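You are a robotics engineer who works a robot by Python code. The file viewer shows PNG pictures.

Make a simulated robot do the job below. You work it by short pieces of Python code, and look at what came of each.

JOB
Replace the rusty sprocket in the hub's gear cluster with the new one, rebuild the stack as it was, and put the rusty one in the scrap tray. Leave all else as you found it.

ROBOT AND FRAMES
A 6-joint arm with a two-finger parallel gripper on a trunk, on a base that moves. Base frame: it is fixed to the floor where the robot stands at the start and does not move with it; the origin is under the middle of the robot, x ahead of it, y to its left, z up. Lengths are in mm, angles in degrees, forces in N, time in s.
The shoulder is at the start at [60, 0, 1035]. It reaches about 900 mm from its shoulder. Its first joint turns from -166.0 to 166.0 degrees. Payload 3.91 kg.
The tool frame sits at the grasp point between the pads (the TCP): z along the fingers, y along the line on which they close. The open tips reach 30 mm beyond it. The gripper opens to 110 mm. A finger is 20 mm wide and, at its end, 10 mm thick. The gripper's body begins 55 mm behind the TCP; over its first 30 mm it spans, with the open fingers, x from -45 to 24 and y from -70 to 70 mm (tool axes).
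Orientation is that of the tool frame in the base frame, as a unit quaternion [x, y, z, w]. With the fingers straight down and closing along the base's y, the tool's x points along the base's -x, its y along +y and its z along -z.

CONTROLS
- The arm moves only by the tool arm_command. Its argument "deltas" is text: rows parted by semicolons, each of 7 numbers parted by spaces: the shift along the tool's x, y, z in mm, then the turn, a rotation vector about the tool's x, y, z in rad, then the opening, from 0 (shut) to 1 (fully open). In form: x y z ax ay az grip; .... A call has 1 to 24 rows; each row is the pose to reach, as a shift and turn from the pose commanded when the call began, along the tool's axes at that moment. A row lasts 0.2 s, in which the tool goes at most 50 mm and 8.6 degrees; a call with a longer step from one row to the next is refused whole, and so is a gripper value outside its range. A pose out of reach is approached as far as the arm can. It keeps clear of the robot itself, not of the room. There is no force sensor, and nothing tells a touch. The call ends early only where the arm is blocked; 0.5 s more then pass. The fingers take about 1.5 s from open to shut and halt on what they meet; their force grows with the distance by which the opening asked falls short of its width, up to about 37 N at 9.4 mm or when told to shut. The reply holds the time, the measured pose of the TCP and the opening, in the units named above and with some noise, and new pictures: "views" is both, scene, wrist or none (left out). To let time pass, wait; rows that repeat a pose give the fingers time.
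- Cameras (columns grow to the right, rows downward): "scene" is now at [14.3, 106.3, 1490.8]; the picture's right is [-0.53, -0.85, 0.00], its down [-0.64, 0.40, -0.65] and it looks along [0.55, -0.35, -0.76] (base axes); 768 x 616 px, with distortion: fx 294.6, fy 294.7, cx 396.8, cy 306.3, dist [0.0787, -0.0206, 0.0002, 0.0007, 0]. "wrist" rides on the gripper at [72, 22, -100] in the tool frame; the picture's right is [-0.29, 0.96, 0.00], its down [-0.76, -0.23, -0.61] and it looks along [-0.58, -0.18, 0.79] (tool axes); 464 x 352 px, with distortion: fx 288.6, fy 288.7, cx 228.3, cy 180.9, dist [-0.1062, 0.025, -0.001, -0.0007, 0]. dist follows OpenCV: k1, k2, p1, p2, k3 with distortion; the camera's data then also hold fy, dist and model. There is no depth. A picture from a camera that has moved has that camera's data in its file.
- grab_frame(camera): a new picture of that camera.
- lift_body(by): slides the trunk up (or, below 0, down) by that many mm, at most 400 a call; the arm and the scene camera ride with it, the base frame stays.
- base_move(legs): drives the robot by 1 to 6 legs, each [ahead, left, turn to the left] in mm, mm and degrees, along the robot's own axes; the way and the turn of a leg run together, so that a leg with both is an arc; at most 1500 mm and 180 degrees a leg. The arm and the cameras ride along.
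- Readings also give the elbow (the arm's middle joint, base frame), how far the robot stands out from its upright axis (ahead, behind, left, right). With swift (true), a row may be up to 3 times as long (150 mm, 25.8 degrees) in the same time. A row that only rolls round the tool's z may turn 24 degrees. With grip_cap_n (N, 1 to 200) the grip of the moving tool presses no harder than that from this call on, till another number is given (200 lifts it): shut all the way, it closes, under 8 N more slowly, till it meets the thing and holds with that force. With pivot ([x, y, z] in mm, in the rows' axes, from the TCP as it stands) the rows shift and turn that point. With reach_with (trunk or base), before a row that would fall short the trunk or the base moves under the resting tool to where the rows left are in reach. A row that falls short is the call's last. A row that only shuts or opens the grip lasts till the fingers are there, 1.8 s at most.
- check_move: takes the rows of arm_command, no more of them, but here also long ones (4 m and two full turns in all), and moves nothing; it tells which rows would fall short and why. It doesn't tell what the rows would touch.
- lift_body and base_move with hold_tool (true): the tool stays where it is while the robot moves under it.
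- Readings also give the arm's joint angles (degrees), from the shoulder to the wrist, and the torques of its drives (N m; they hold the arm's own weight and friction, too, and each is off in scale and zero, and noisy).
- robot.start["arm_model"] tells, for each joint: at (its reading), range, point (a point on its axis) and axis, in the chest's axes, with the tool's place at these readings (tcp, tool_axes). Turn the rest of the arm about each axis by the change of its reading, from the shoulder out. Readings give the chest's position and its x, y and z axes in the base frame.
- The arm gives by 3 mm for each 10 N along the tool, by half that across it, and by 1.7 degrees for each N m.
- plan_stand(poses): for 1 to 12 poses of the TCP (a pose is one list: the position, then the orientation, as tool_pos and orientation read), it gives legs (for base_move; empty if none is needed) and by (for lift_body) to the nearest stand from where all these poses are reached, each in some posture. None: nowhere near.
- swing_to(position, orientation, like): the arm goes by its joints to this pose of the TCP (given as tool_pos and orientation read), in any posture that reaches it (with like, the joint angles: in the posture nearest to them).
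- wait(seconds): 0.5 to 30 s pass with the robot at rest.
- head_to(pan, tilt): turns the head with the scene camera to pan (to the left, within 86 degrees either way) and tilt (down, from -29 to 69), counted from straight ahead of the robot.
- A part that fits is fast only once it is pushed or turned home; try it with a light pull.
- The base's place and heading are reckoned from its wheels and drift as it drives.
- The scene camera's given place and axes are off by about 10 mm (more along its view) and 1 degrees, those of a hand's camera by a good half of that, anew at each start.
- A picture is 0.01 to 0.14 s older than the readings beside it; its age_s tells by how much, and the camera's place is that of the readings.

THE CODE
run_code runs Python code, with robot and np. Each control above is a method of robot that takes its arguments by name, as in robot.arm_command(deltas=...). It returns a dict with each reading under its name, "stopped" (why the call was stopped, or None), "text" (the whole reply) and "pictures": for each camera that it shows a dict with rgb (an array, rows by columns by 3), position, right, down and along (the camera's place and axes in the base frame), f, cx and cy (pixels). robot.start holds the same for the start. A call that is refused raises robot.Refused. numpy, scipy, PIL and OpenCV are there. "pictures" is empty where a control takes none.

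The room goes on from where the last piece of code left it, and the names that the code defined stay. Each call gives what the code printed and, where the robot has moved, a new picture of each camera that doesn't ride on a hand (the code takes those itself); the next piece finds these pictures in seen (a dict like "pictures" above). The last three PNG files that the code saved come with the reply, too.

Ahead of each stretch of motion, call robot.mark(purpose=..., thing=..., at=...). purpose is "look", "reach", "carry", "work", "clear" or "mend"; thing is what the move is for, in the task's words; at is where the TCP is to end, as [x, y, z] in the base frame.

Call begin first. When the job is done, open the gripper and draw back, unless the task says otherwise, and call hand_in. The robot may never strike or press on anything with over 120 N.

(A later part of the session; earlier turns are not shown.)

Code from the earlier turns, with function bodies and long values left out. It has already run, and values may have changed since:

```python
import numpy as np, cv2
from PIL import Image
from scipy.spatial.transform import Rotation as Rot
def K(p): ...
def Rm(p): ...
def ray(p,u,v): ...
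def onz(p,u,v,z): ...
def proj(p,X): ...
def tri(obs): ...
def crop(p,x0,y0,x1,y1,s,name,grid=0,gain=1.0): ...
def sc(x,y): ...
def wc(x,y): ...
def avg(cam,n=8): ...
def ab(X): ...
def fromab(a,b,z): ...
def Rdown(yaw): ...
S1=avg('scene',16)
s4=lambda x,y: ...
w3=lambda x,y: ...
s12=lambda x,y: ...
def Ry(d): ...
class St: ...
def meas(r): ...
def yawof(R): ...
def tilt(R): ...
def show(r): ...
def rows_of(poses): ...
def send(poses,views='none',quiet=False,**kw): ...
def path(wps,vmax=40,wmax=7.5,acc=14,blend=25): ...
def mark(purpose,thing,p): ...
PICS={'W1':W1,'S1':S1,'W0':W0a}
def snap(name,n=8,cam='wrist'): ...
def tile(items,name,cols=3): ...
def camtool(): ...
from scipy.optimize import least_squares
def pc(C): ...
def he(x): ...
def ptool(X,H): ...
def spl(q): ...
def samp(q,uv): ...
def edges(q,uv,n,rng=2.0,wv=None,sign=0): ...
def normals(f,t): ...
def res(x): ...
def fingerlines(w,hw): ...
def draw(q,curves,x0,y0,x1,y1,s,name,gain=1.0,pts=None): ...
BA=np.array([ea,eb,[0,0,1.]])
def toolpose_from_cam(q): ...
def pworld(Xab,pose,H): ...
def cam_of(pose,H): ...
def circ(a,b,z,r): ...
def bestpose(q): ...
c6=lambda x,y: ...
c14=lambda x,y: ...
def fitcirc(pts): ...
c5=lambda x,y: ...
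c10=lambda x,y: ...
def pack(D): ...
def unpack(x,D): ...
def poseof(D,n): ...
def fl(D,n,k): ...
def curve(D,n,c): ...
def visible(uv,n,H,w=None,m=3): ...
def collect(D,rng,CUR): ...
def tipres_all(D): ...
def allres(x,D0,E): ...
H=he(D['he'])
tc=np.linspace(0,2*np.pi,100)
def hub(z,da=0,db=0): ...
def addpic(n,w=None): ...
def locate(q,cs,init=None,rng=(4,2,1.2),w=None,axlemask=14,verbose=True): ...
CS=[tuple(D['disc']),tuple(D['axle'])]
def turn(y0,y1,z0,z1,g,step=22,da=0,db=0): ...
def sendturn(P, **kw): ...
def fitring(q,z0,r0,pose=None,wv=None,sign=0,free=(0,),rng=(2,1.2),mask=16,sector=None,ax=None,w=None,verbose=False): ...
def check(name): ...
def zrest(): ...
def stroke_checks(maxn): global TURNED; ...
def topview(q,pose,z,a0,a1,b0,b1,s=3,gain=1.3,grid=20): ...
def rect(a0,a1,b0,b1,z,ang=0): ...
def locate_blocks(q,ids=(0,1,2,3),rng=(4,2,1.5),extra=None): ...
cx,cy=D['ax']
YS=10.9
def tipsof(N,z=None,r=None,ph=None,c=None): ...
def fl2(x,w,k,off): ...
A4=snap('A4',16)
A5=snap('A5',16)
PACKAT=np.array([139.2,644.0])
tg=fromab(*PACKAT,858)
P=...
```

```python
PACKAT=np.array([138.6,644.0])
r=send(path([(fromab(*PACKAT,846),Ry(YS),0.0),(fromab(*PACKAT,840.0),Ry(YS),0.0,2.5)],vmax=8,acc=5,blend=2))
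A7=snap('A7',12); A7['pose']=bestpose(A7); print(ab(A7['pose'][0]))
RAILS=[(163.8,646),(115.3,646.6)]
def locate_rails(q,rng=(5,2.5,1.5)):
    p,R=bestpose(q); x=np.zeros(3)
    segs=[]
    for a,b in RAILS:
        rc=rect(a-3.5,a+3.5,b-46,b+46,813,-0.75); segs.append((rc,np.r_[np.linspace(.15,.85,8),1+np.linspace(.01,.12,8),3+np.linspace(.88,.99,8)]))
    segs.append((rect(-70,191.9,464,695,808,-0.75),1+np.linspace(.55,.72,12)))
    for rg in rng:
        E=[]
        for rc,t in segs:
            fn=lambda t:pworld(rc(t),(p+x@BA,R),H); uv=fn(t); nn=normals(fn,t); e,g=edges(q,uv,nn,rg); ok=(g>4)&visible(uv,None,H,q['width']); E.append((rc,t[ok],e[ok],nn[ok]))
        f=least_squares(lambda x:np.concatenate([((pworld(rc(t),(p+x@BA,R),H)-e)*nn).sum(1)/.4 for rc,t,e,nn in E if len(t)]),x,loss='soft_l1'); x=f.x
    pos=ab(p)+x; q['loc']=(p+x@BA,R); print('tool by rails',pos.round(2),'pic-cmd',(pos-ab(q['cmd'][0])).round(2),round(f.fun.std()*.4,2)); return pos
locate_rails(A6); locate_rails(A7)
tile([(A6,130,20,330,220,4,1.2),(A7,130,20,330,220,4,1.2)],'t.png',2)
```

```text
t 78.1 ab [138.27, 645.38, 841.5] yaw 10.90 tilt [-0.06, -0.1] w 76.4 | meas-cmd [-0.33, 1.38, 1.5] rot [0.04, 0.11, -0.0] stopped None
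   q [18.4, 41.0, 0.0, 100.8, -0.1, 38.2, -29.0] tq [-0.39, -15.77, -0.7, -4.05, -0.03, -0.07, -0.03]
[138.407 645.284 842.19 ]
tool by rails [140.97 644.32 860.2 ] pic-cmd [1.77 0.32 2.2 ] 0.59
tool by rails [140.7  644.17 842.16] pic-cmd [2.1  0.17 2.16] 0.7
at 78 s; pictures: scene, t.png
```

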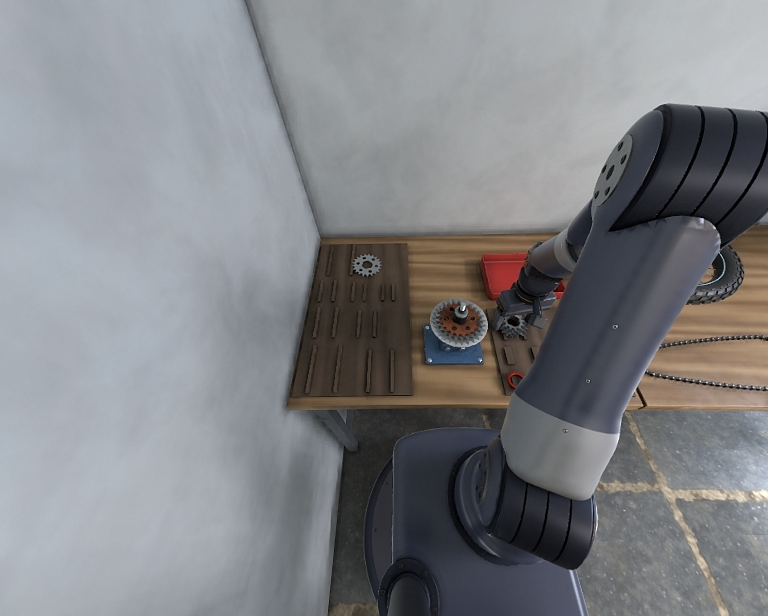

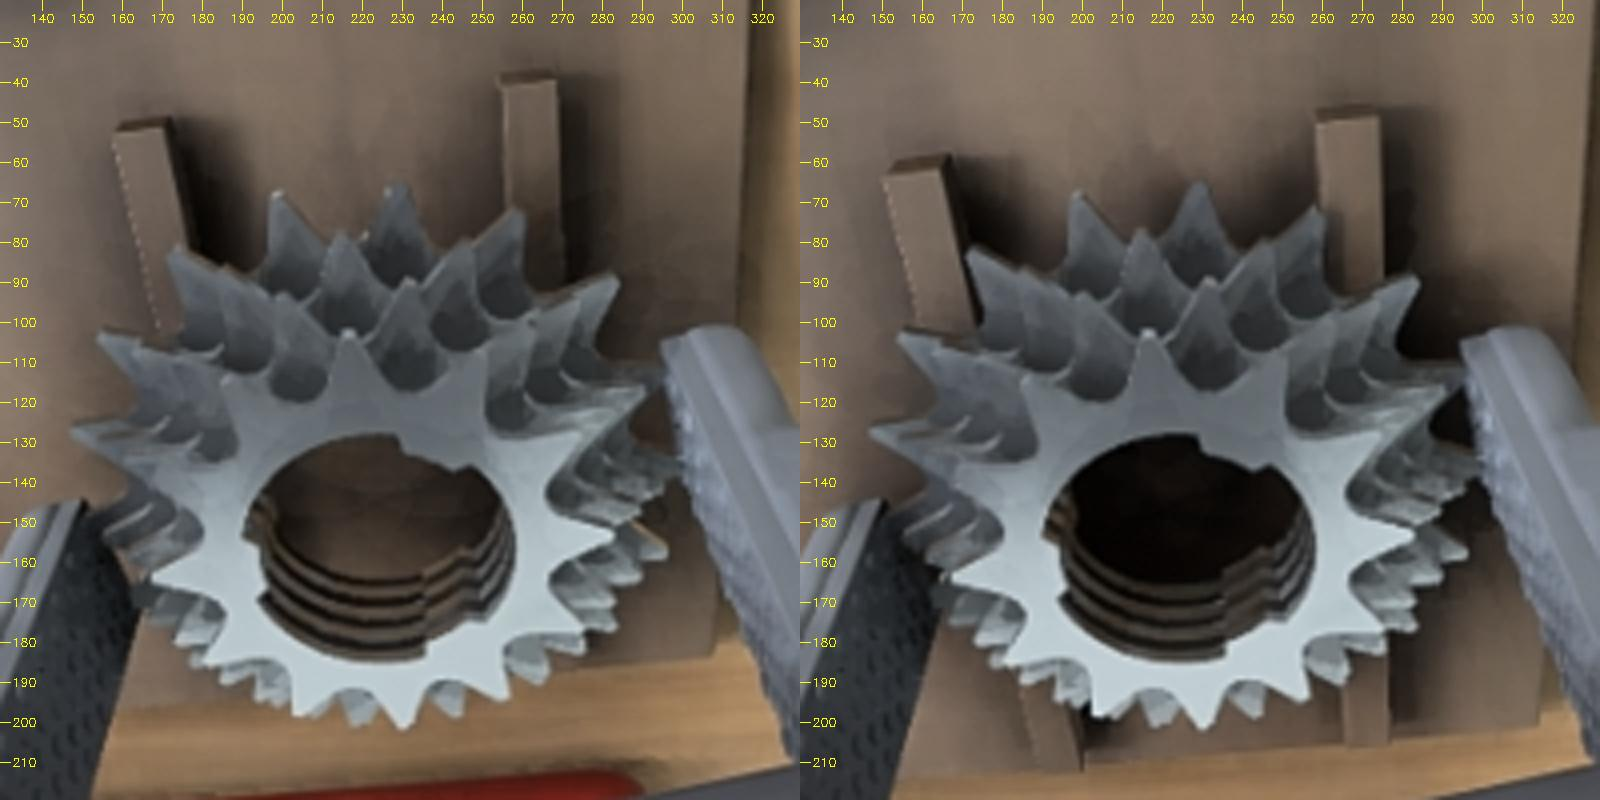

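```python
r=send([(fromab(*PACKAT,839.2),Ry(YS),0.0),(fromab(*PACKAT,838.5),Ry(YS),0.0)])
A8=snap('A8',12); print(ab(bestpose(A8)[0])); locate_rails(A8)
def shift(q1,q2,x0,y0,x1,y1):
    a=cv2.cvtColor(q1['rgb'],cv2.COLOR_RGB2GRAY).astype(np.float32); b=cv2.cvtColor(q2['rgb'],cv2.COLOR_RGB2GRAY).astype(np.float32)
    M=np.array([[1,0,x0],[0,1,y0]],np.float32)
    cc,M=cv2.findTransformECC(a[y0:y1,x0:x1],b,M,cv2.MOTION_TRANSLATION,(3,100,1e-6),None,1); return (M[:,2]-[x0,y0]).round(2),round(cc,3)
print('rail ends',shift(A7,A8,145,52,175,75),shift(A7,A8,252,40,282,65),'pack',shift(A7,A8,185,95,270,195))
print('expected per mm',pworld([[115.3,600.6,814],[163.8,600,814]],A7['loc'],H)-pworld([[115.3,600.6,813],[163.8,600,813]],A7['loc'],H))
```

```text
t 78.8 ab [138.35, 645.08, 841.5] yaw 10.90 tilt [0.0, 0.0] w 76.4 | meas-cmd [-0.25, 1.08, 3.0] rot [0.0, 0.0, -0.0] stopped None
   q [18.4, 41.0, 0.0, 100.9, 0.0, 38.0, -29.1] tq [-0.24, -12.73, -0.66, -2.75, -0.17, -0.14, 0.01]
[138.459 644.96  842.146]
tool by rails [140.72 643.84 842.18] pic-cmd [ 2.12 -0.16  3.68] 0.67
rail ends (array([-0.03,  0.73]), 0.998) (array([-0.15,  0.75]), 0.995) pack (array([0.02, 0.03]), 0.999)
expected per mm [[-0.427  0.629]
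 [ 0.266  0.557]]
at 79 s; pictures: scene
```

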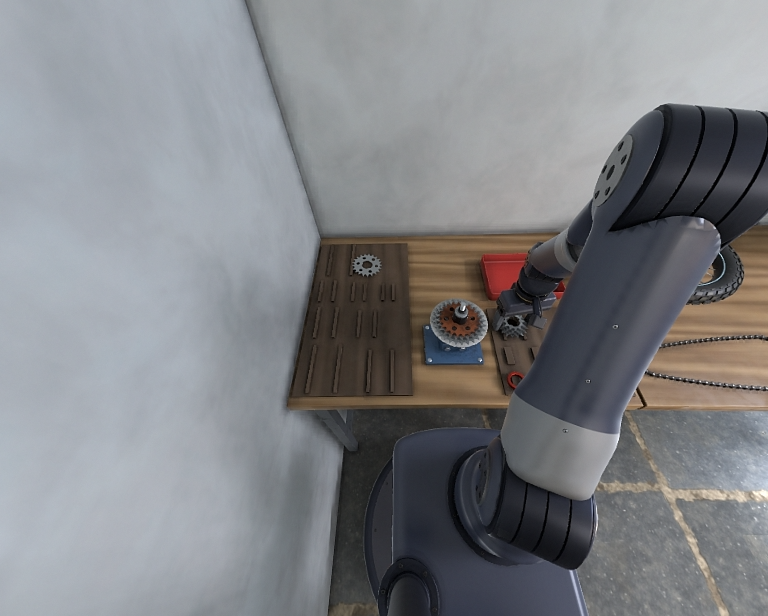

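```python
PACK_Z=840.0
mark('clear','upper sprockets',fromab(*PACKAT,885))
r=send([(fromab(*PACKAT,PACK_Z),Ry(YS),0.0),(fromab(*PACKAT,PACK_Z),Ry(YS),0.81)])
A9=snap('A9',16); locate_rails(A9); print('pack',shift(A7,A9,185,95,270,195),'rails',shift(A7,A9,145,52,175,75),shift(A7,A9,252,40,282,65))
tg=hub(990,0,0.3)
P=path([(fromab(*PACKAT,905),Ry(YS),0.81),(fromab(165,635,1026),Ry(8),0.7),(hub(1026,-4,1.5),Ry(1.5),0.55),(tg,Ry(0.9),0.52)],blend=14)
for p,R,g in P: print(ab(p).round(0),end='; ')
mark('reach','spacer',tg)
r=send(P)
B1=snap('B1',24); locate(B1,CS,axlemask=14)
crop(B1,120,10,330,200,6,'t.png',10,1.2)
Image.fromarray(topview(B1,B1['loc'],926,cx-55,cx+55,cy-55,cy+55,10,1.3,10)).save('t2.png')
```

```text
t 79.8 ab [139.15, 644.05, 841.2] yaw 10.90 tilt [0.0, 0.0] w 89.3 | meas-cmd [0.55, 0.05, 1.2] rot [0.0, 0.0, -0.0] stopped None
   q [18.4, 41.0, 0.0, 101.0, 0.0, 38.0, -29.0] tq [-0.82, -15.02, -0.43, -3.9, -0.13, -0.14, 0.0]
tool by rails [140.81 643.32 841.52] pic-cmd [ 2.21 -0.68  1.52] 0.64
pack (array([-0.09,  1.39]), 0.996) rails (array([-0.2 ,  2.23]), 0.996) (array([-0.26,  2.37]), 0.991)
[139. 644. 851.]; [139. 644. 874.]; [140. 644. 909.]; [147. 641. 945.]; [155. 638. 982.]; [ 164.  635. 1018.]; [ 193.  625. 1026.]; [ 229.  613. 1026.]; [ 264.  601. 1026.]; [ 291.  592. 1020.]; [295. 590. 999.]; [296. 590. 990.]; t 82.6 ab [296.72, 591.05, 993.2] yaw 1.16 tilt [0.04, -0.16] w 57.1 | meas-cmd [1.02, 0.95, 3.2] rot [-0.05, 0.15, -0.26] stopped None
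   q [-5.6, 13.5, 0.0, 107.5, -0.1, 59.1, 4.9] tq [-0.3, -9.25, -0.66, -6.14, -0.01, -0.1, -0.03]
tool by picture [296.34 589.73 992.14] rel axis [ 0.67 -0.59] pic-cmd [ 0.64 -0.37  2.14] rms 0.31 [131, 13]
at 83 s; pictures: scene, t.png, t2.png
```

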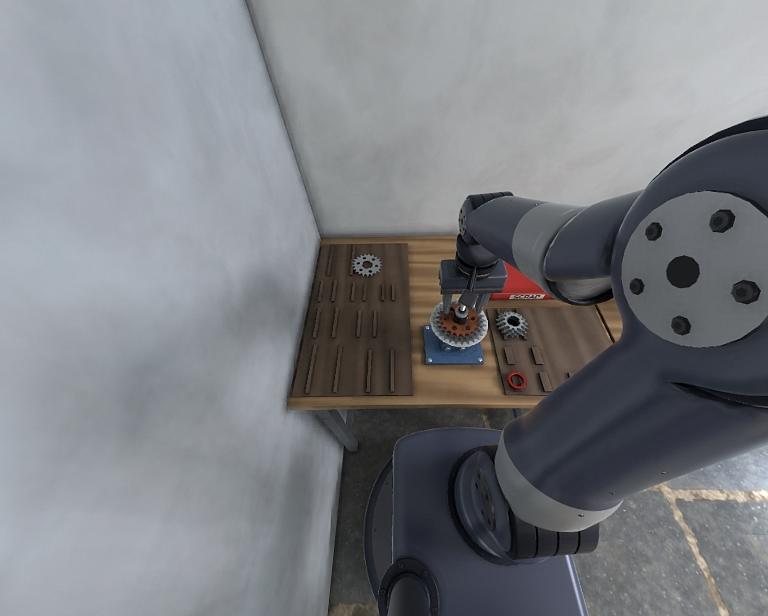

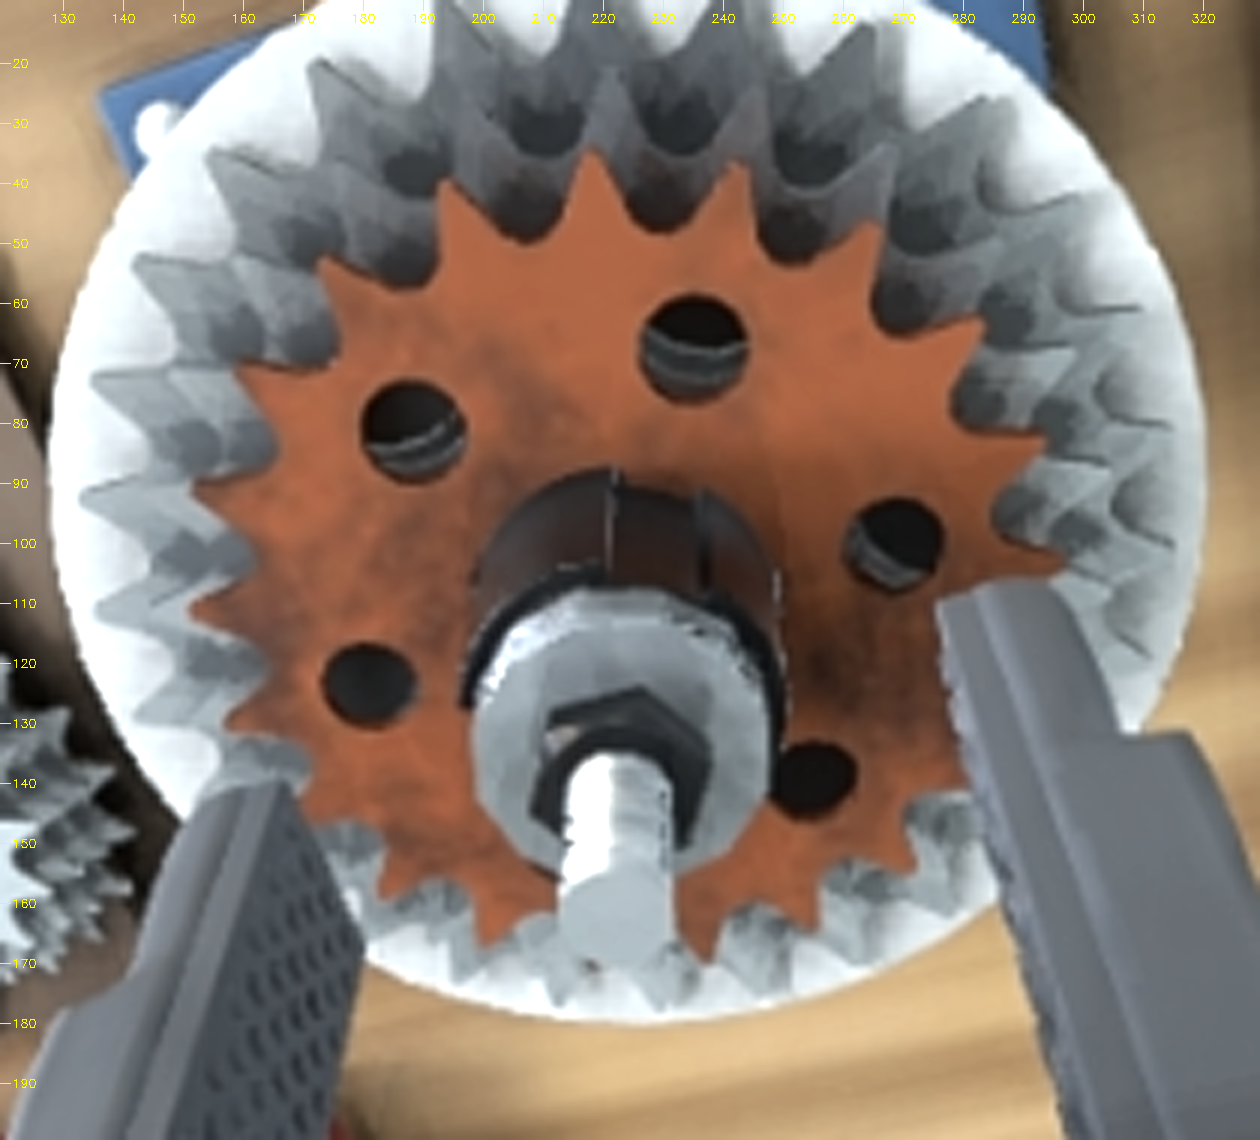

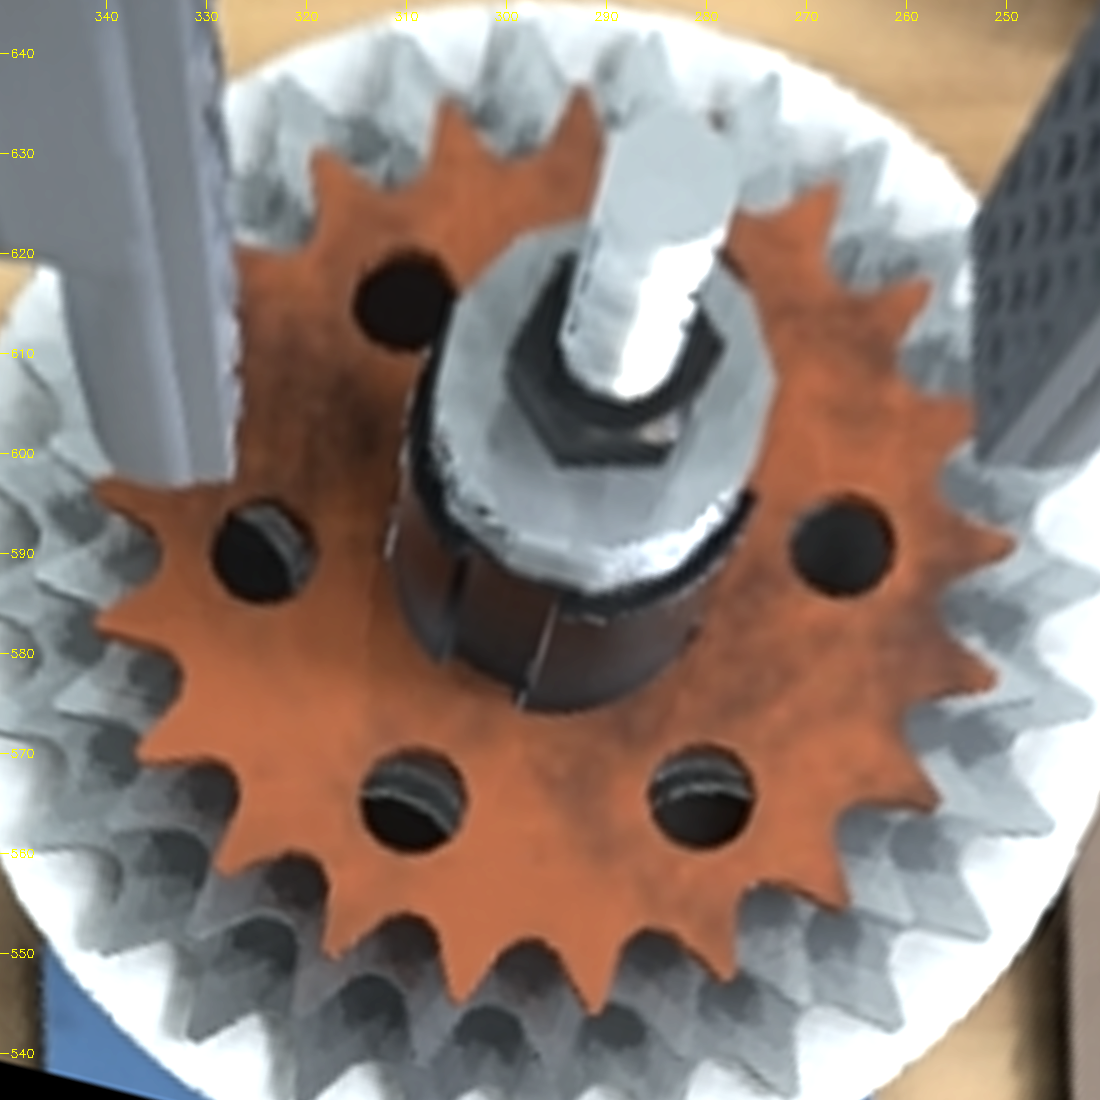

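```python
def gam(q,g=0.55): return (255*(q['rgb']/255.)**g).astype(np.uint8)
# layers in the tool frame: top of the 12T is 957.9-946 beyond the TCP
cur=[ptool(circ(0,0.2,957.9-z,16.2)(np.linspace(2.6,3.1,12)),H) for z in (946,941,936,931,926)]
draw(gam(A6),cur,180,120,270,195,14,'t.png')
S2=avg('scene',16); crop(S2,420,280,580,410,8,'t2.png',10,1.5)
crop(gam(B1,0.7),40,90,160,200,9,'t3.png',10)
```

```text
at 83 s; pictures: t.png, t2.png, t3.png
```

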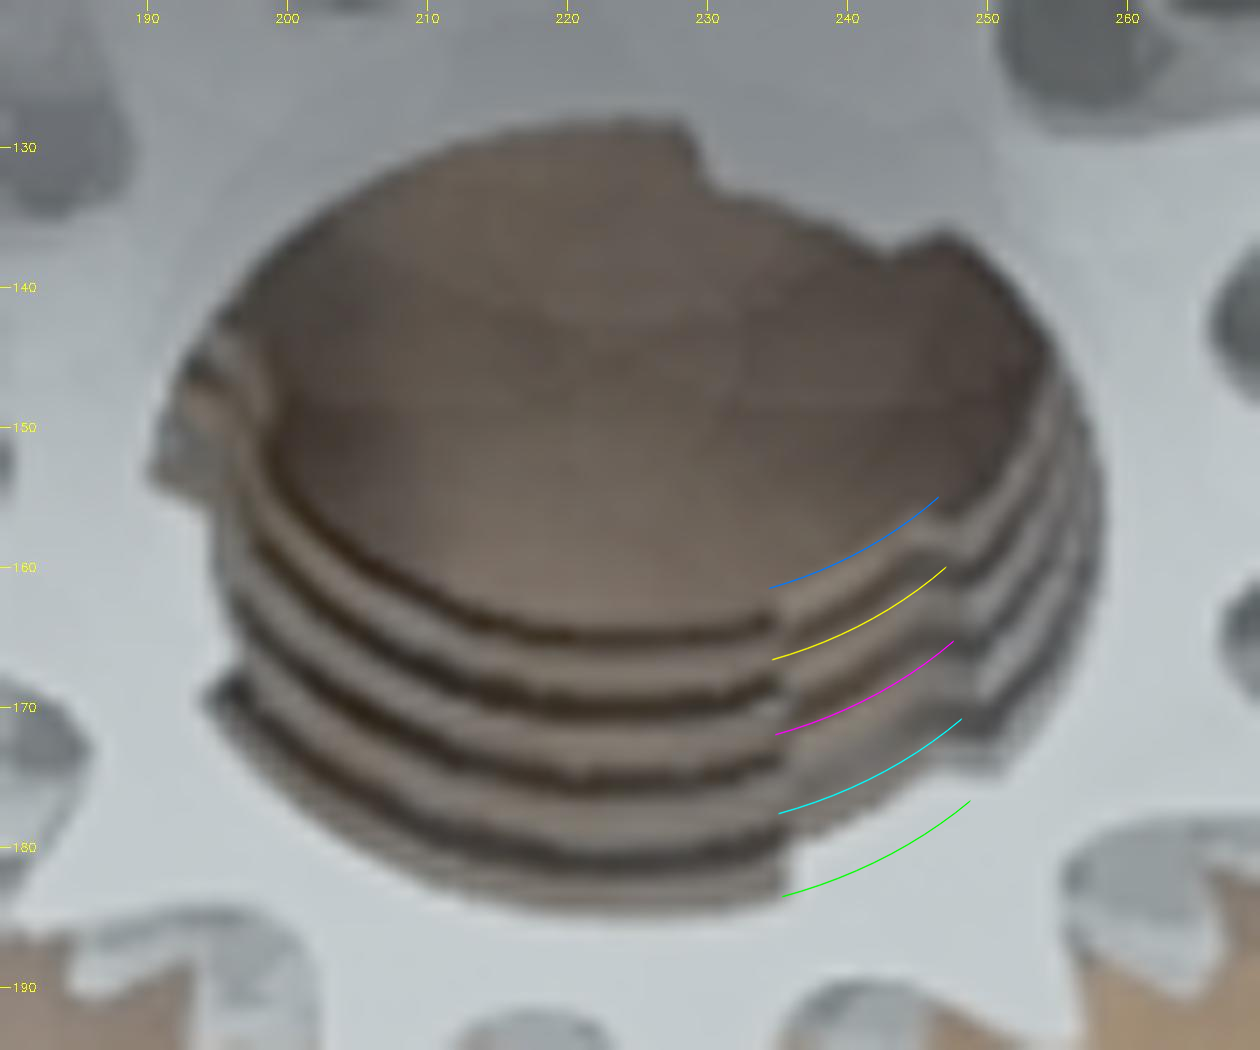

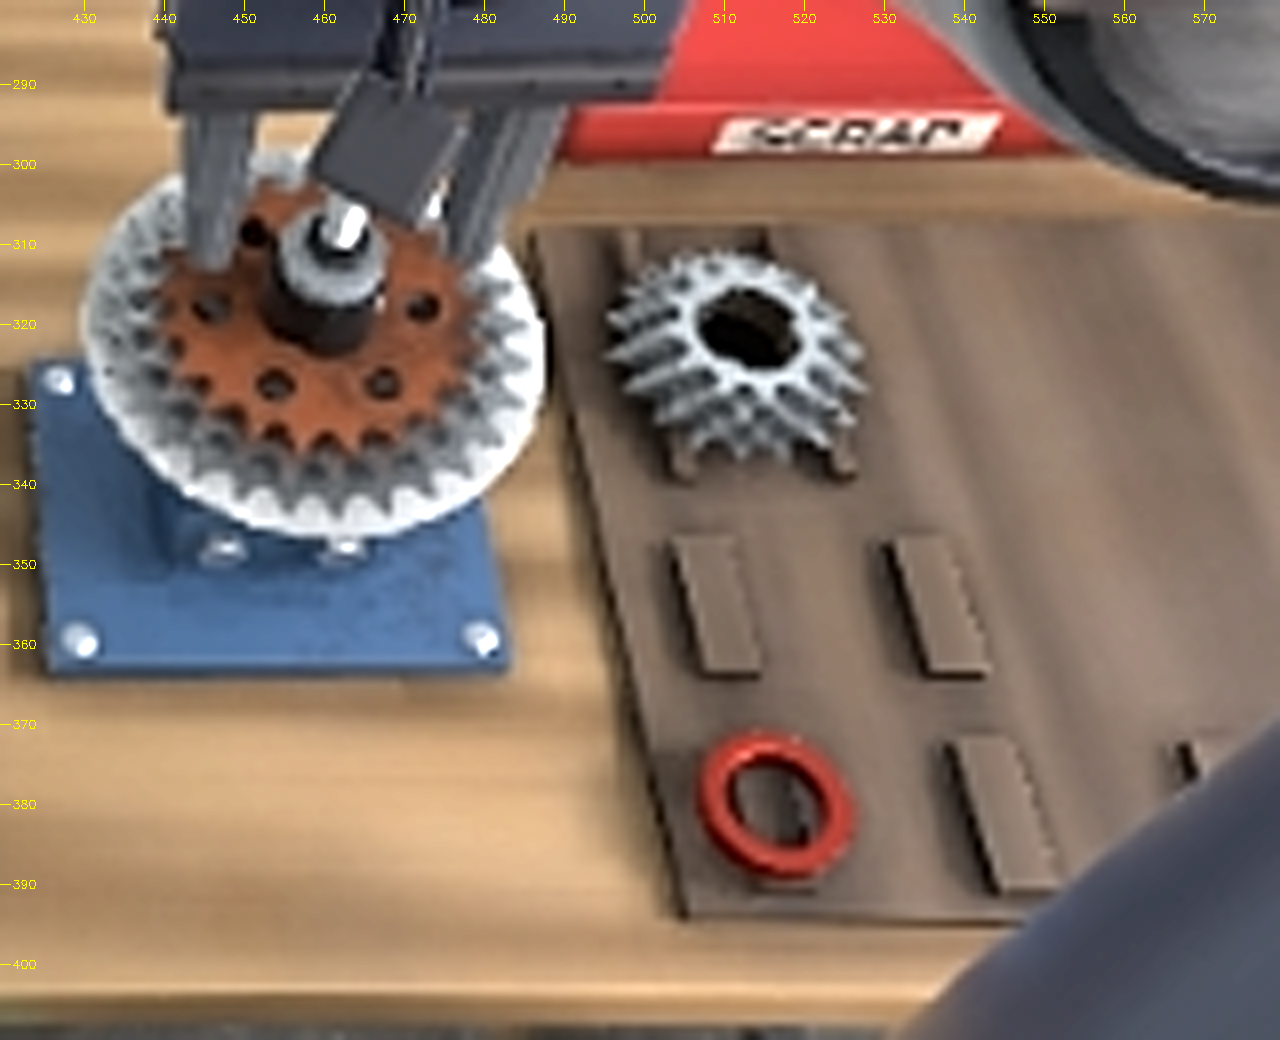

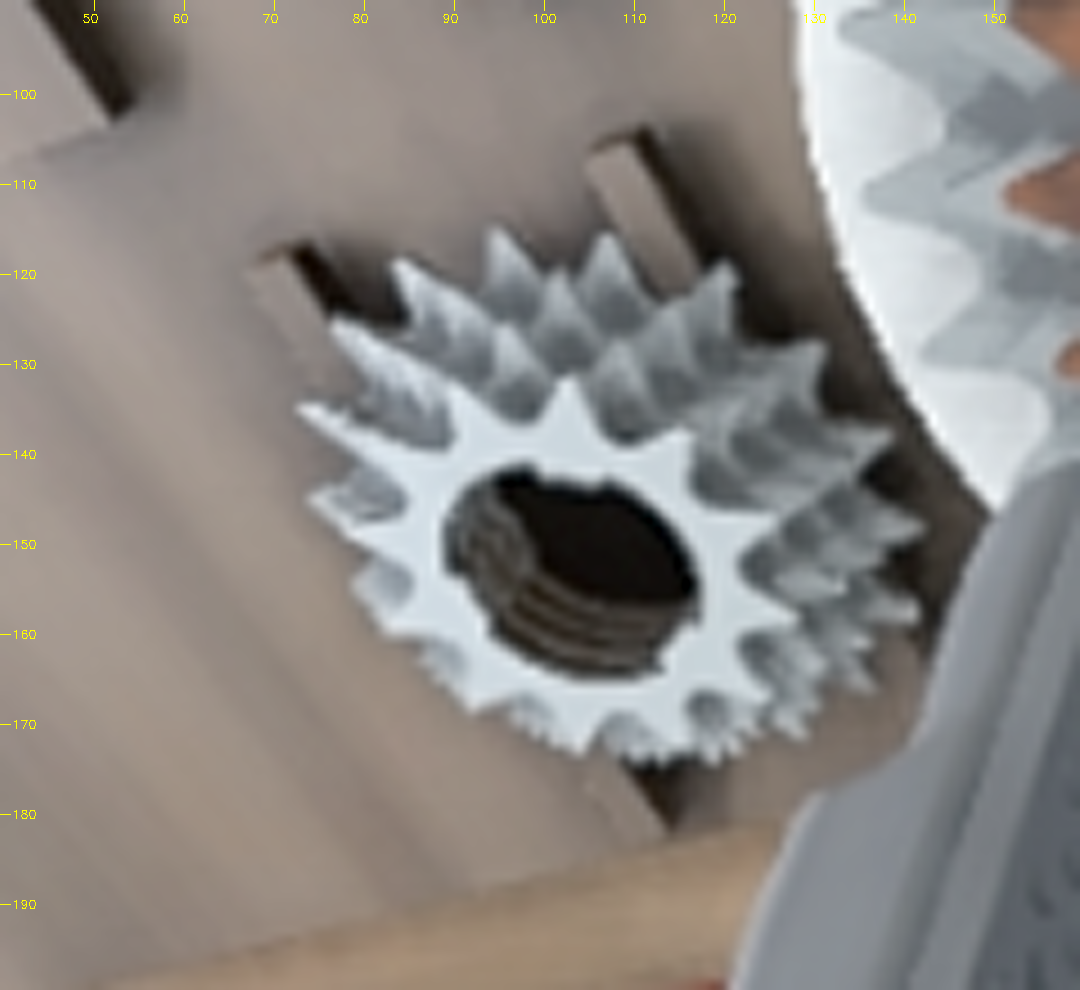

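```python
def fit_holes(q,x0,fproj,free=(0,1,2,3),rng=(4,2,1.2),ids=range(6),mask=None,gmin=12,w=None):
    """x=(ca,cb,z,phase,R,r); fproj maps points to pixels"""
    x=np.array(x0,float); free=list(free); t=np.linspace(0,2*np.pi,28,endpoint=False)
    def hc(x,k): 
        an=np.radians(x[3]+60*k); return circ(x[0]+x[4]*np.cos(an),x[1]+x[4]*np.sin(an),x[2],x[5])
    for rg in rng:
        E=[]
        for k in ids:
            fn=lambda t:fproj(hc(x,k)(t)); uv=fn(t); nn=normals(fn,t); c=uv.mean(0); nn*=np.sign(((uv-c)*nn).sum(1))[:,None]
            e,g=edges(q,uv,nn,rg,wv=(.5,.3,.2),sign=1); ok=(g>gmin)&visible(uv,None,H,w or q['width'],m=2)
            if mask is not None: ok&=mask(uv)
            E.append((k,t[ok],e[ok],nn[ok]))
        def rs(y):
            xx=x.copy(); xx[free]=y; return np.concatenate([((fproj(hc(xx,k)(t))-e)*nn).sum(1)/.3 for k,t,e,nn in E if len(t)])
        f=least_squares(rs,x[free],loss='soft_l1'); x[free]=f.x
    sd=np.sqrt(np.diag(np.linalg.pinv(f.jac.T@f.jac)))
    print('holes',x.round(2),'sd',sd.round(2),'rms',round(f.fun.std()*.3,2),[len(e[1]) for e in E])
    return x,[fproj(hc(x,k)(tc)) for k in ids]
xr,cur=fit_holes(B1,[295.4,590.4,926,179.1,28.9,5.2],lambda X:pworld(X,B1['loc'],H),free=(0,1,3,4,5),ids=(0,1,2,3,4),mask=lambda uv:np.hypot(uv[:,0]-224,uv[:,1]-132)>28)
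YR=0.9
tg=hub(951.6,0.2,0.5)
mark('reach','rusty sprocket',tg)
r=send(path([(hub(975,0.2,0.5),Ry(YR),0.92),(tg,Ry(YR),0.92)],vmax=12,acc=8,blend=2))
B2=snap('B2',24); locate(B2,CS,axlemask=18)
xr2,cur=fit_holes(B2,xr,lambda X:pworld(X,B2['loc'],H),free=(0,1,2,3),ids=(0,1,2,3),mask=lambda uv:np.hypot(uv[:,0]-224,uv[:,1]-175)>36)
draw(B2,cur,100,40,360,240,5,'t.png',1.2,pts=pworld(tipsof(21),B2['loc'],H))
```

```text
holes [295.23 590.41 926.   179.24  28.86   5.33] sd [0.03 0.03 0.06 0.03 0.02] rms 0.27 [25, 27, 28, 25, 19]
t 83.9 ab [296.96, 590.49, 953.3] yaw 0.90 tilt [-0.27, -0.25] w 101.4 | meas-cmd [1.06, 0.19, 1.7] rot [0.26, 0.25, -0.01] stopped None
   q [-5.6, 18.1, 0.0, 110.4, -0.2, 51.8, 5.0] tq [-0.79, -10.25, -0.52, -4.96, -0.11, -0.14, 0.06]
tool by picture [296.56 589.71 952.94] rel axis [ 0.89 -0.61] pic-cmd [ 0.66 -0.59  1.34] rms 0.25 [143, 8]
holes [295.3  590.28 926.5  179.27  28.86   5.33] sd [0.04 0.07 0.13 0.06] rms 0.23 [24, 28, 27, 28]
at 84 s; pictures: scene, t.png
```

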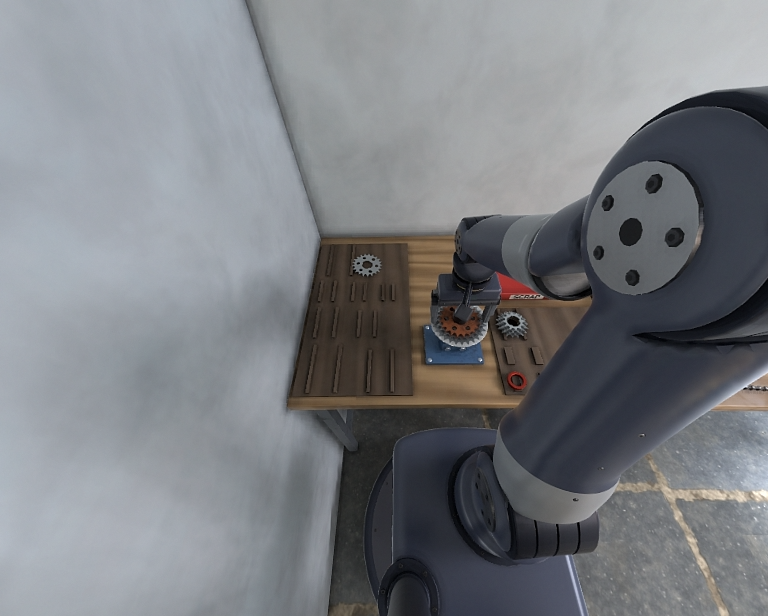

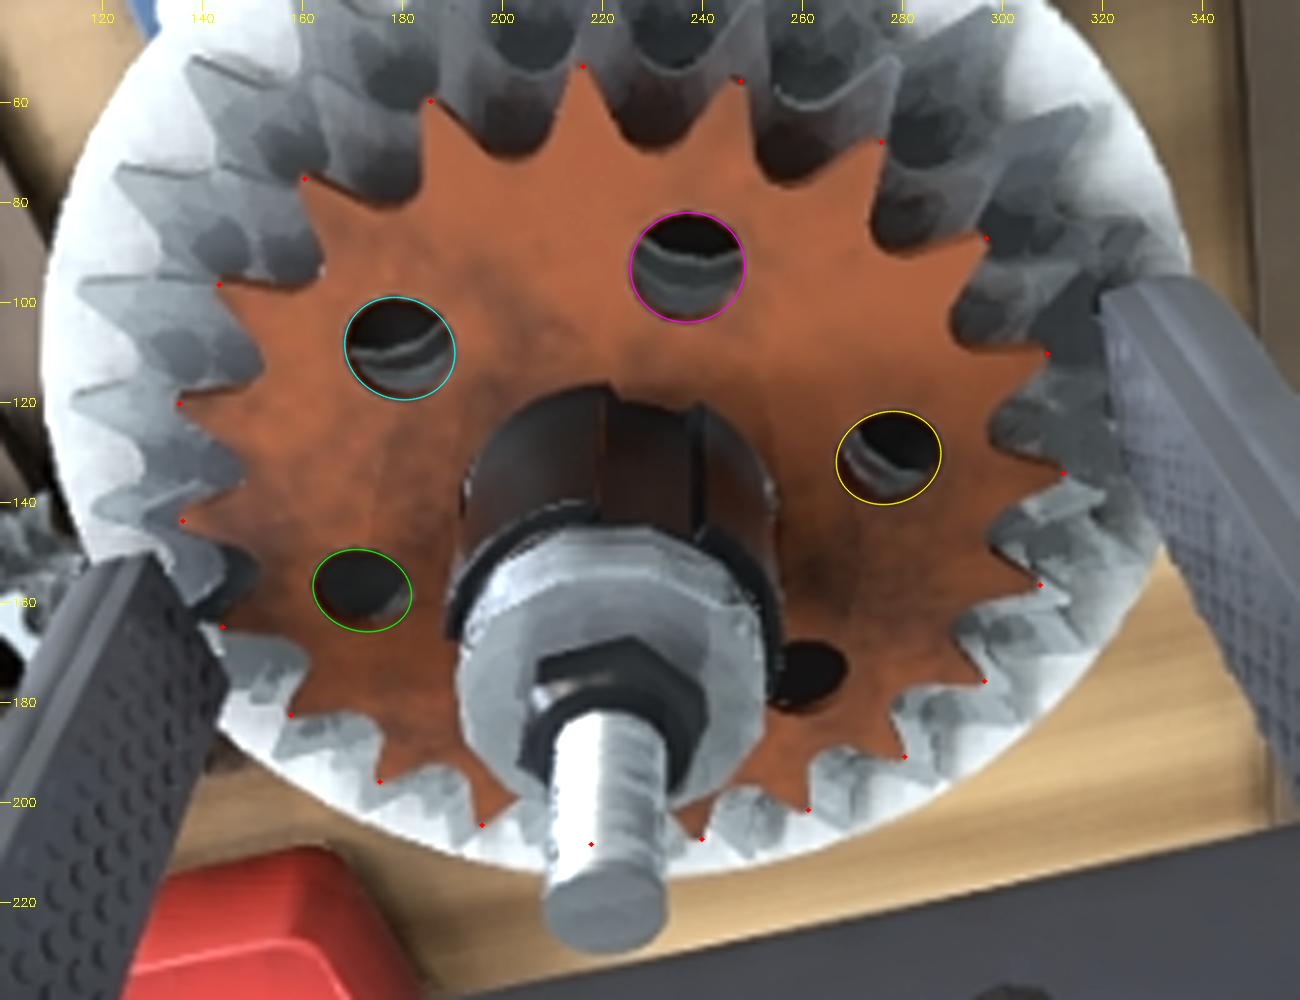

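```python
r=send([(hub(951.4,-0.7,0.7),Ry(YR),0.92),(hub(951.4,-0.7,0.7),Ry(YR),0.0)])
B3=snap('B3',16); locate(B3,CS,axlemask=18)
mk=lambda uv:np.hypot(uv[:,0]-224,uv[:,1]-175)>36
xr3,cur=fit_holes(B3,xr2,lambda X:pworld(X,B3['loc'],H),free=(0,1,2,3),ids=(0,1,2,3),mask=mk)
mark('carry','rusty sprocket',hub(985,-0.5,0.1))
r=send(path([(hub(956,-0.5,0.1),Ry(YR),0.0),(hub(985,-0.5,0.1),Ry(YR),0.0)],vmax=9,acc=4,blend=1))
B4=snap('B4',24); locate(B4,CS,axlemask=18)
tile([(B3,120,40,330,230,4,1.2),(B4,120,40,330,230,4,1.2)],'t.png',2)
```

```text
t 85.1 ab [294.75, 590.59, 952.6] yaw 1.16 tilt [-0.2, 0.11] w 89.5 | meas-cmd [-0.25, 0.09, 1.2] rot [0.2, -0.11, -0.26] stopped None
   q [-5.4, 17.9, 0.0, 110.7, -0.3, 51.2, 4.8] tq [0.04, -9.49, -0.61, -4.22, -0.3, -0.04, -0.02]
tool by picture [295.35 589.7  952.55] rel axis [-0.32 -0.62] pic-cmd [ 0.35 -0.8   1.15] rms 0.23 [135, 7]
holes [295.06 590.06 926.24 179.06  28.86   5.33] sd [0.04 0.06 0.13 0.06] rms 0.21 [24, 26, 28, 28]
t 86.7 ab [296.25, 590.86, 986.8] yaw 1.16 tilt [-0.3, 0.17] w 89.5 | meas-cmd [1.05, 0.96, 1.8] rot [0.3, -0.16, -0.26] stopped None
   q [-5.4, 13.9, 0.0, 108.3, -0.3, 57.6, 4.9] tq [-0.97, -8.82, -0.71, -6.08, -0.16, -0.12, 0.03]
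tool by picture [294.95 589.17 986.19] rel axis [-0.72 -1.15] pic-cmd [-0.25 -0.73  1.19] rms 0.38 [100, 22]
at 87 s; pictures: scene, t.png
```

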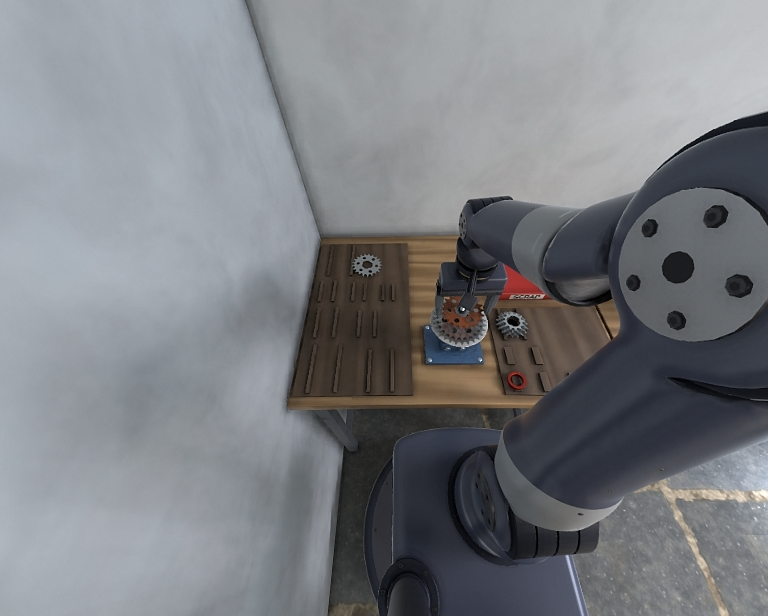

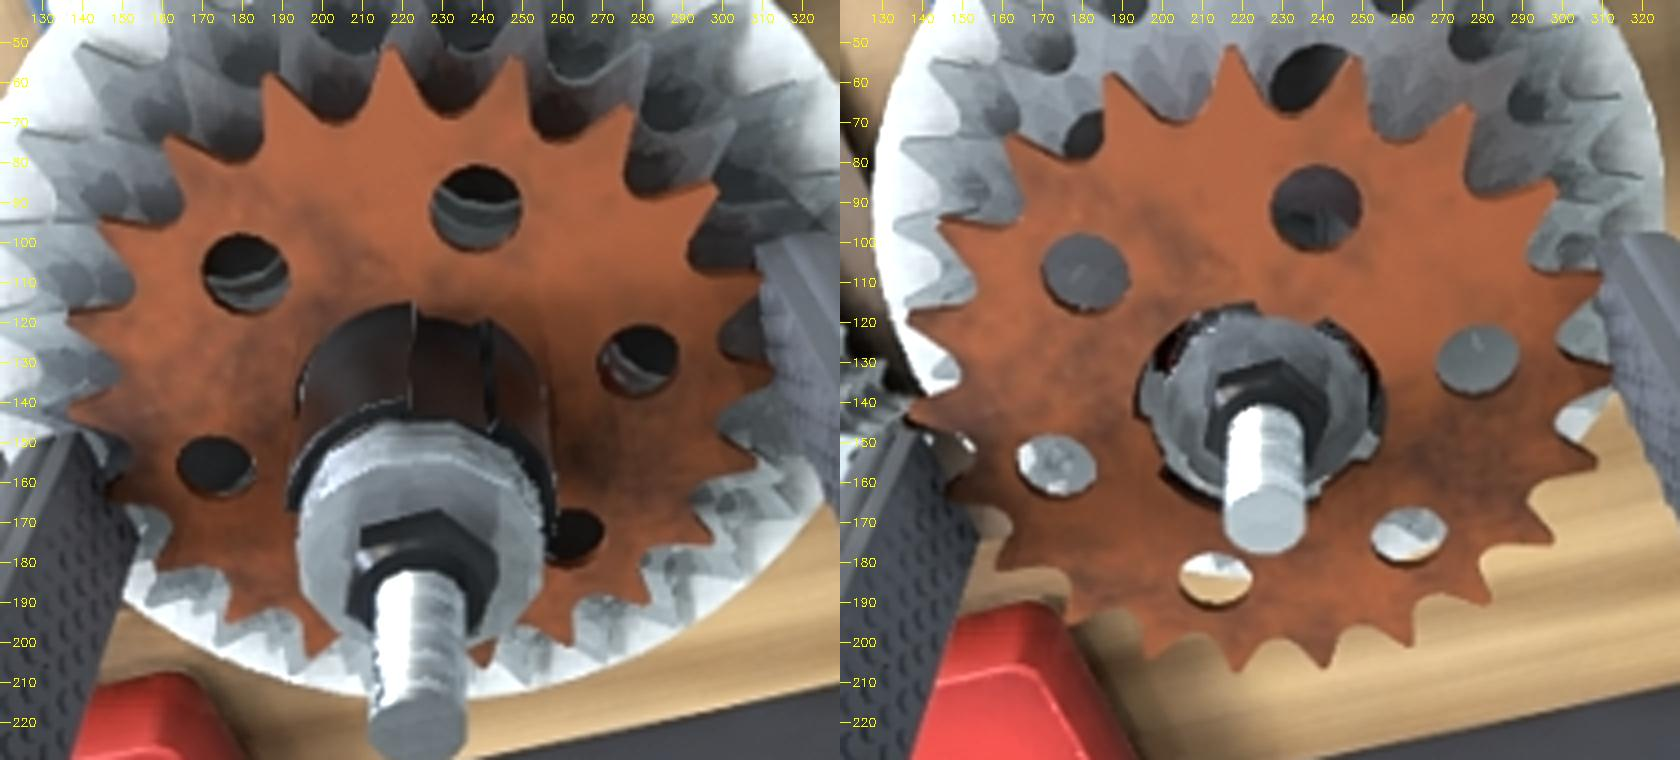

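```python
ims=[topview(PICS[n],PICS[n].get('pose',PICS[n].get('loc')),838,-40,220,690,900,2.2,1.1) for n in ('W1','W2','W3')]
Image.fromarray(np.hstack(ims)).save('t.png')
# scene camera: rim corners relative to known points
for n,u,z in [('blk0',(1157,862),813),('rail',(1140,797),813),('rimFL',(1080,612),838),('rimFR',(1385,603),838),('rimBL',(1045,458),838),('rimBR',(1325,453),838)]:
    print(n,[ab(onz(S1,*s4(*u),z+dz)).round(1) for dz in (0,)])
```

```text
blk0 [array([141.8, 548.3, 813. ])]
rail [array([142.5, 593.4, 813. ])]
rimFL [array([163.6, 723. , 838. ])]
rimFR [array([-40.3, 730.7, 838. ])]
rimBL [array([164.5, 869.7, 838. ])]
rimBR [array([-41.5, 872.9, 838. ])]
at 87 s; pictures: t.png
```

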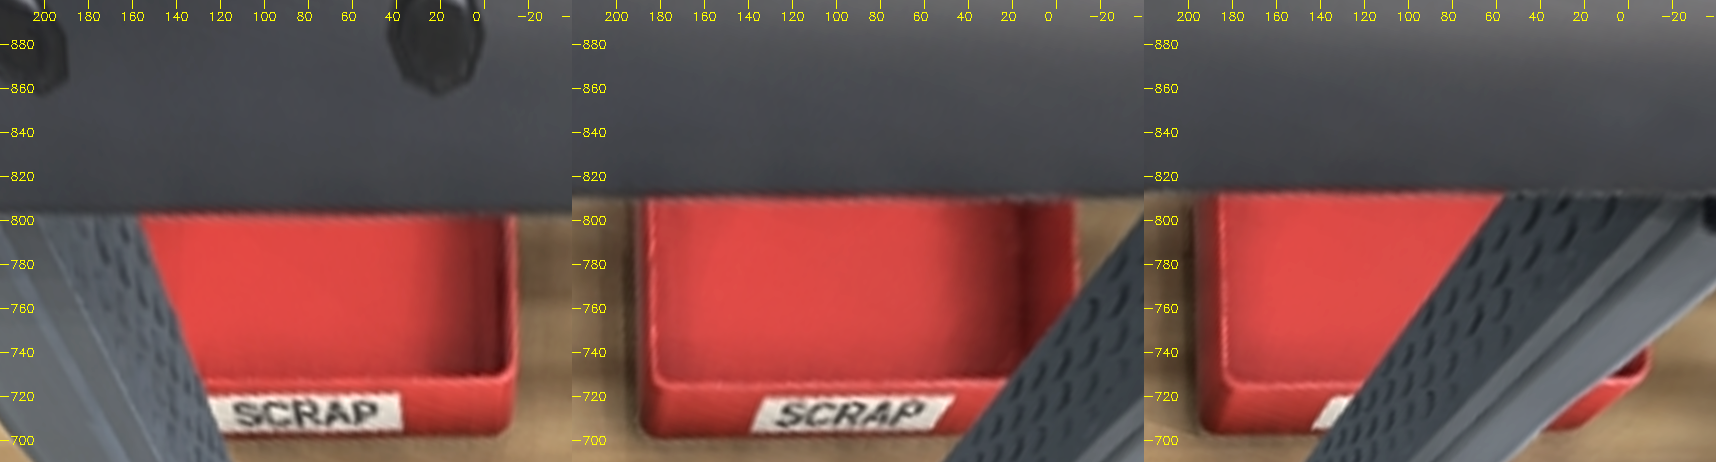

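```python
TRAY=np.array([88.0,796.0])
tg=fromab(*TRAY,856)
P=path([(hub(1032,-0.5,0.1),Ry(YR),0.0,25),(fromab(200,686,1025),Ry(YR),0.0),(fromab(*TRAY,915),Ry(YR),0.0),(tg,Ry(YR),0.0)],vmax=40,acc=12,blend=16)
for p,R,g in P: print(ab(p).round(0),end='; ')
print(robot.check_move(deltas=rows_of(P))['text'])
mark('carry','rusty sprocket',fromab(*TRAY,837))
r=send(P)
B5=snap('B5',16); B5['pose']=bestpose(B5)
crop(B5,0,0,464,290,3,'w.png',20,1.1)
IDT=(np.zeros(3),Rot.identity())
```

```text
[295. 590. 995.]; [ 295.  590. 1016.]; [ 287.  598. 1031.]; [ 263.  623. 1030.]; [ 235.  651. 1028.]; [ 207.  679. 1025.]; [ 183.  703. 1008.]; [159. 726. 985.]; [136. 748. 963.]; [113. 771. 940.]; [ 91. 793. 916.]; [ 88. 796. 886.]; [ 88. 796. 865.]; [ 88. 796. 856.]; every row is in reach
t 90.0 ab [89.54, 795.71, 858.2] yaw 1.01 tilt [-0.06, -0.1] w 89.5 | meas-cmd [1.54, -0.29, 2.2] rot [0.05, 0.1, -0.11] stopped None
   q [18.5, 56.4, 0.0, 64.6, 0.0, 59.0, -19.2] tq [-0.97, -21.41, -0.62, -5.65, -0.15, -0.23, 0.02]
at 90 s; pictures: scene, w.png
```

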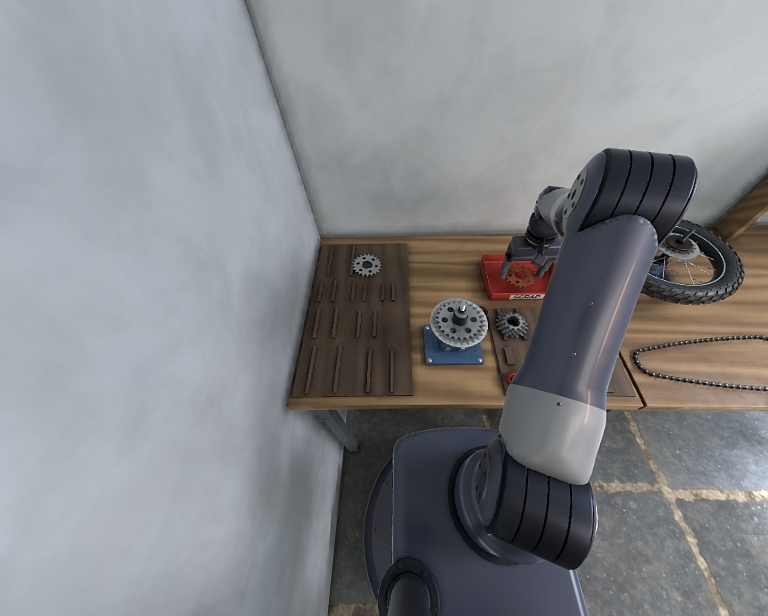

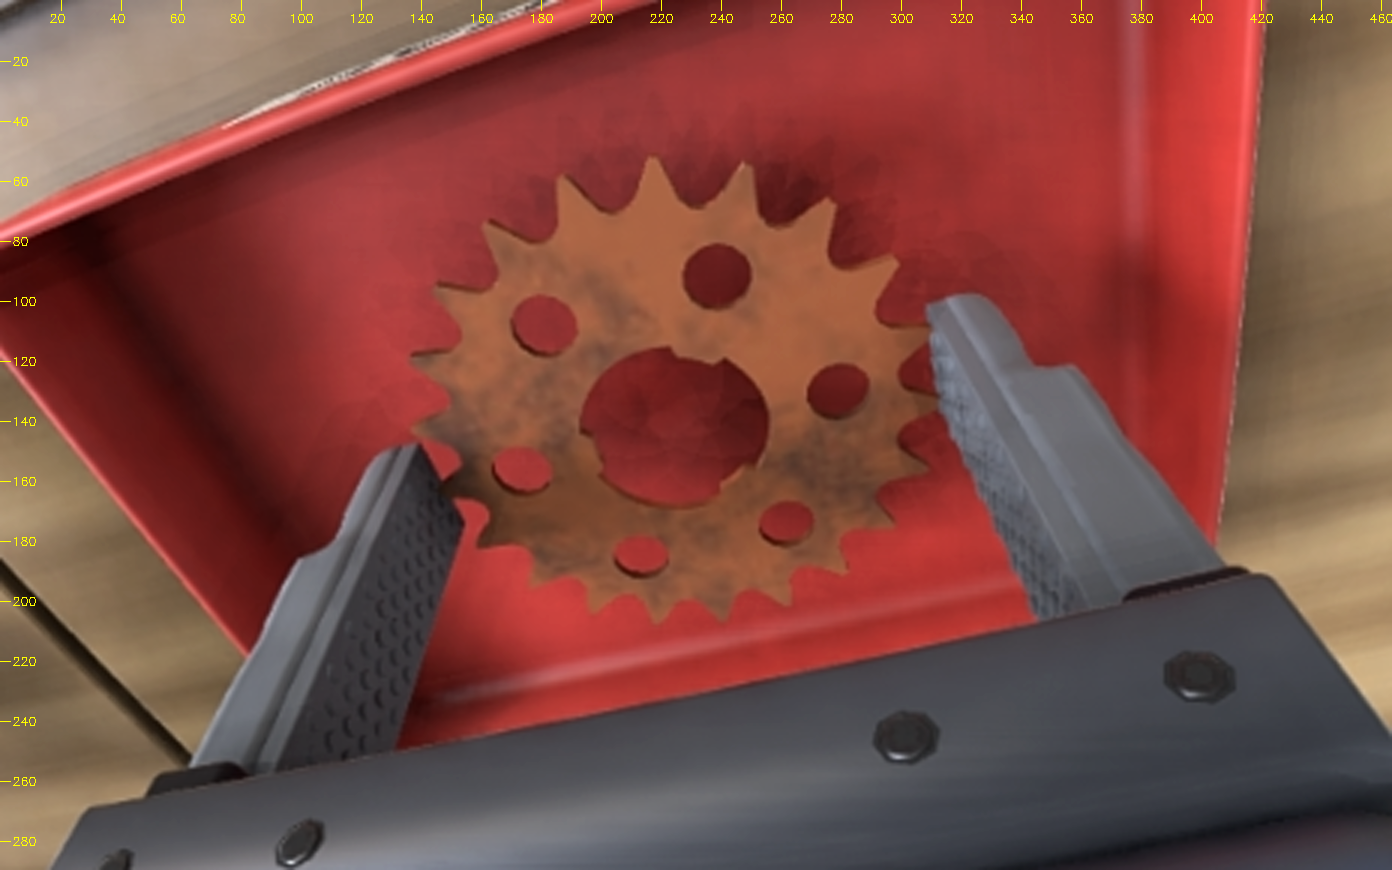

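```python
r=send(path([(fromab(*TRAY,842),Ry(YR),0.0),(fromab(*TRAY,836.0),Ry(YR),0.0,3)],vmax=9,acc=6,blend=2))
B6=snap('B6',12); print(ab(bestpose(B6)[0]))
S3=avg('scene',12)
tile([(gam(B5,.7),185,105,265,180,7,1.0),(gam(B6,.7),185,105,265,180,7,1.0),(S3,425,290,495,365,7,1.2)],'t.png',3)
crop(B6,0,0,464,290,3,'w.png',20,1.1)
```

```text
t 91.2 ab [89.33, 797.85, 836.5] yaw 1.01 tilt [-0.06, -0.1] w 89.5 | meas-cmd [1.33, 1.85, 0.5] rot [0.05, 0.1, -0.11] stopped None
   q [18.4, 58.4, 0.0, 64.6, 0.0, 56.9, -19.2] tq [-0.56, -21.14, -0.94, -5.41, -0.1, -0.26, -0.03]
[ 88.66  797.182 836.856]
at 91 s; pictures: scene, t.png, w.png
```

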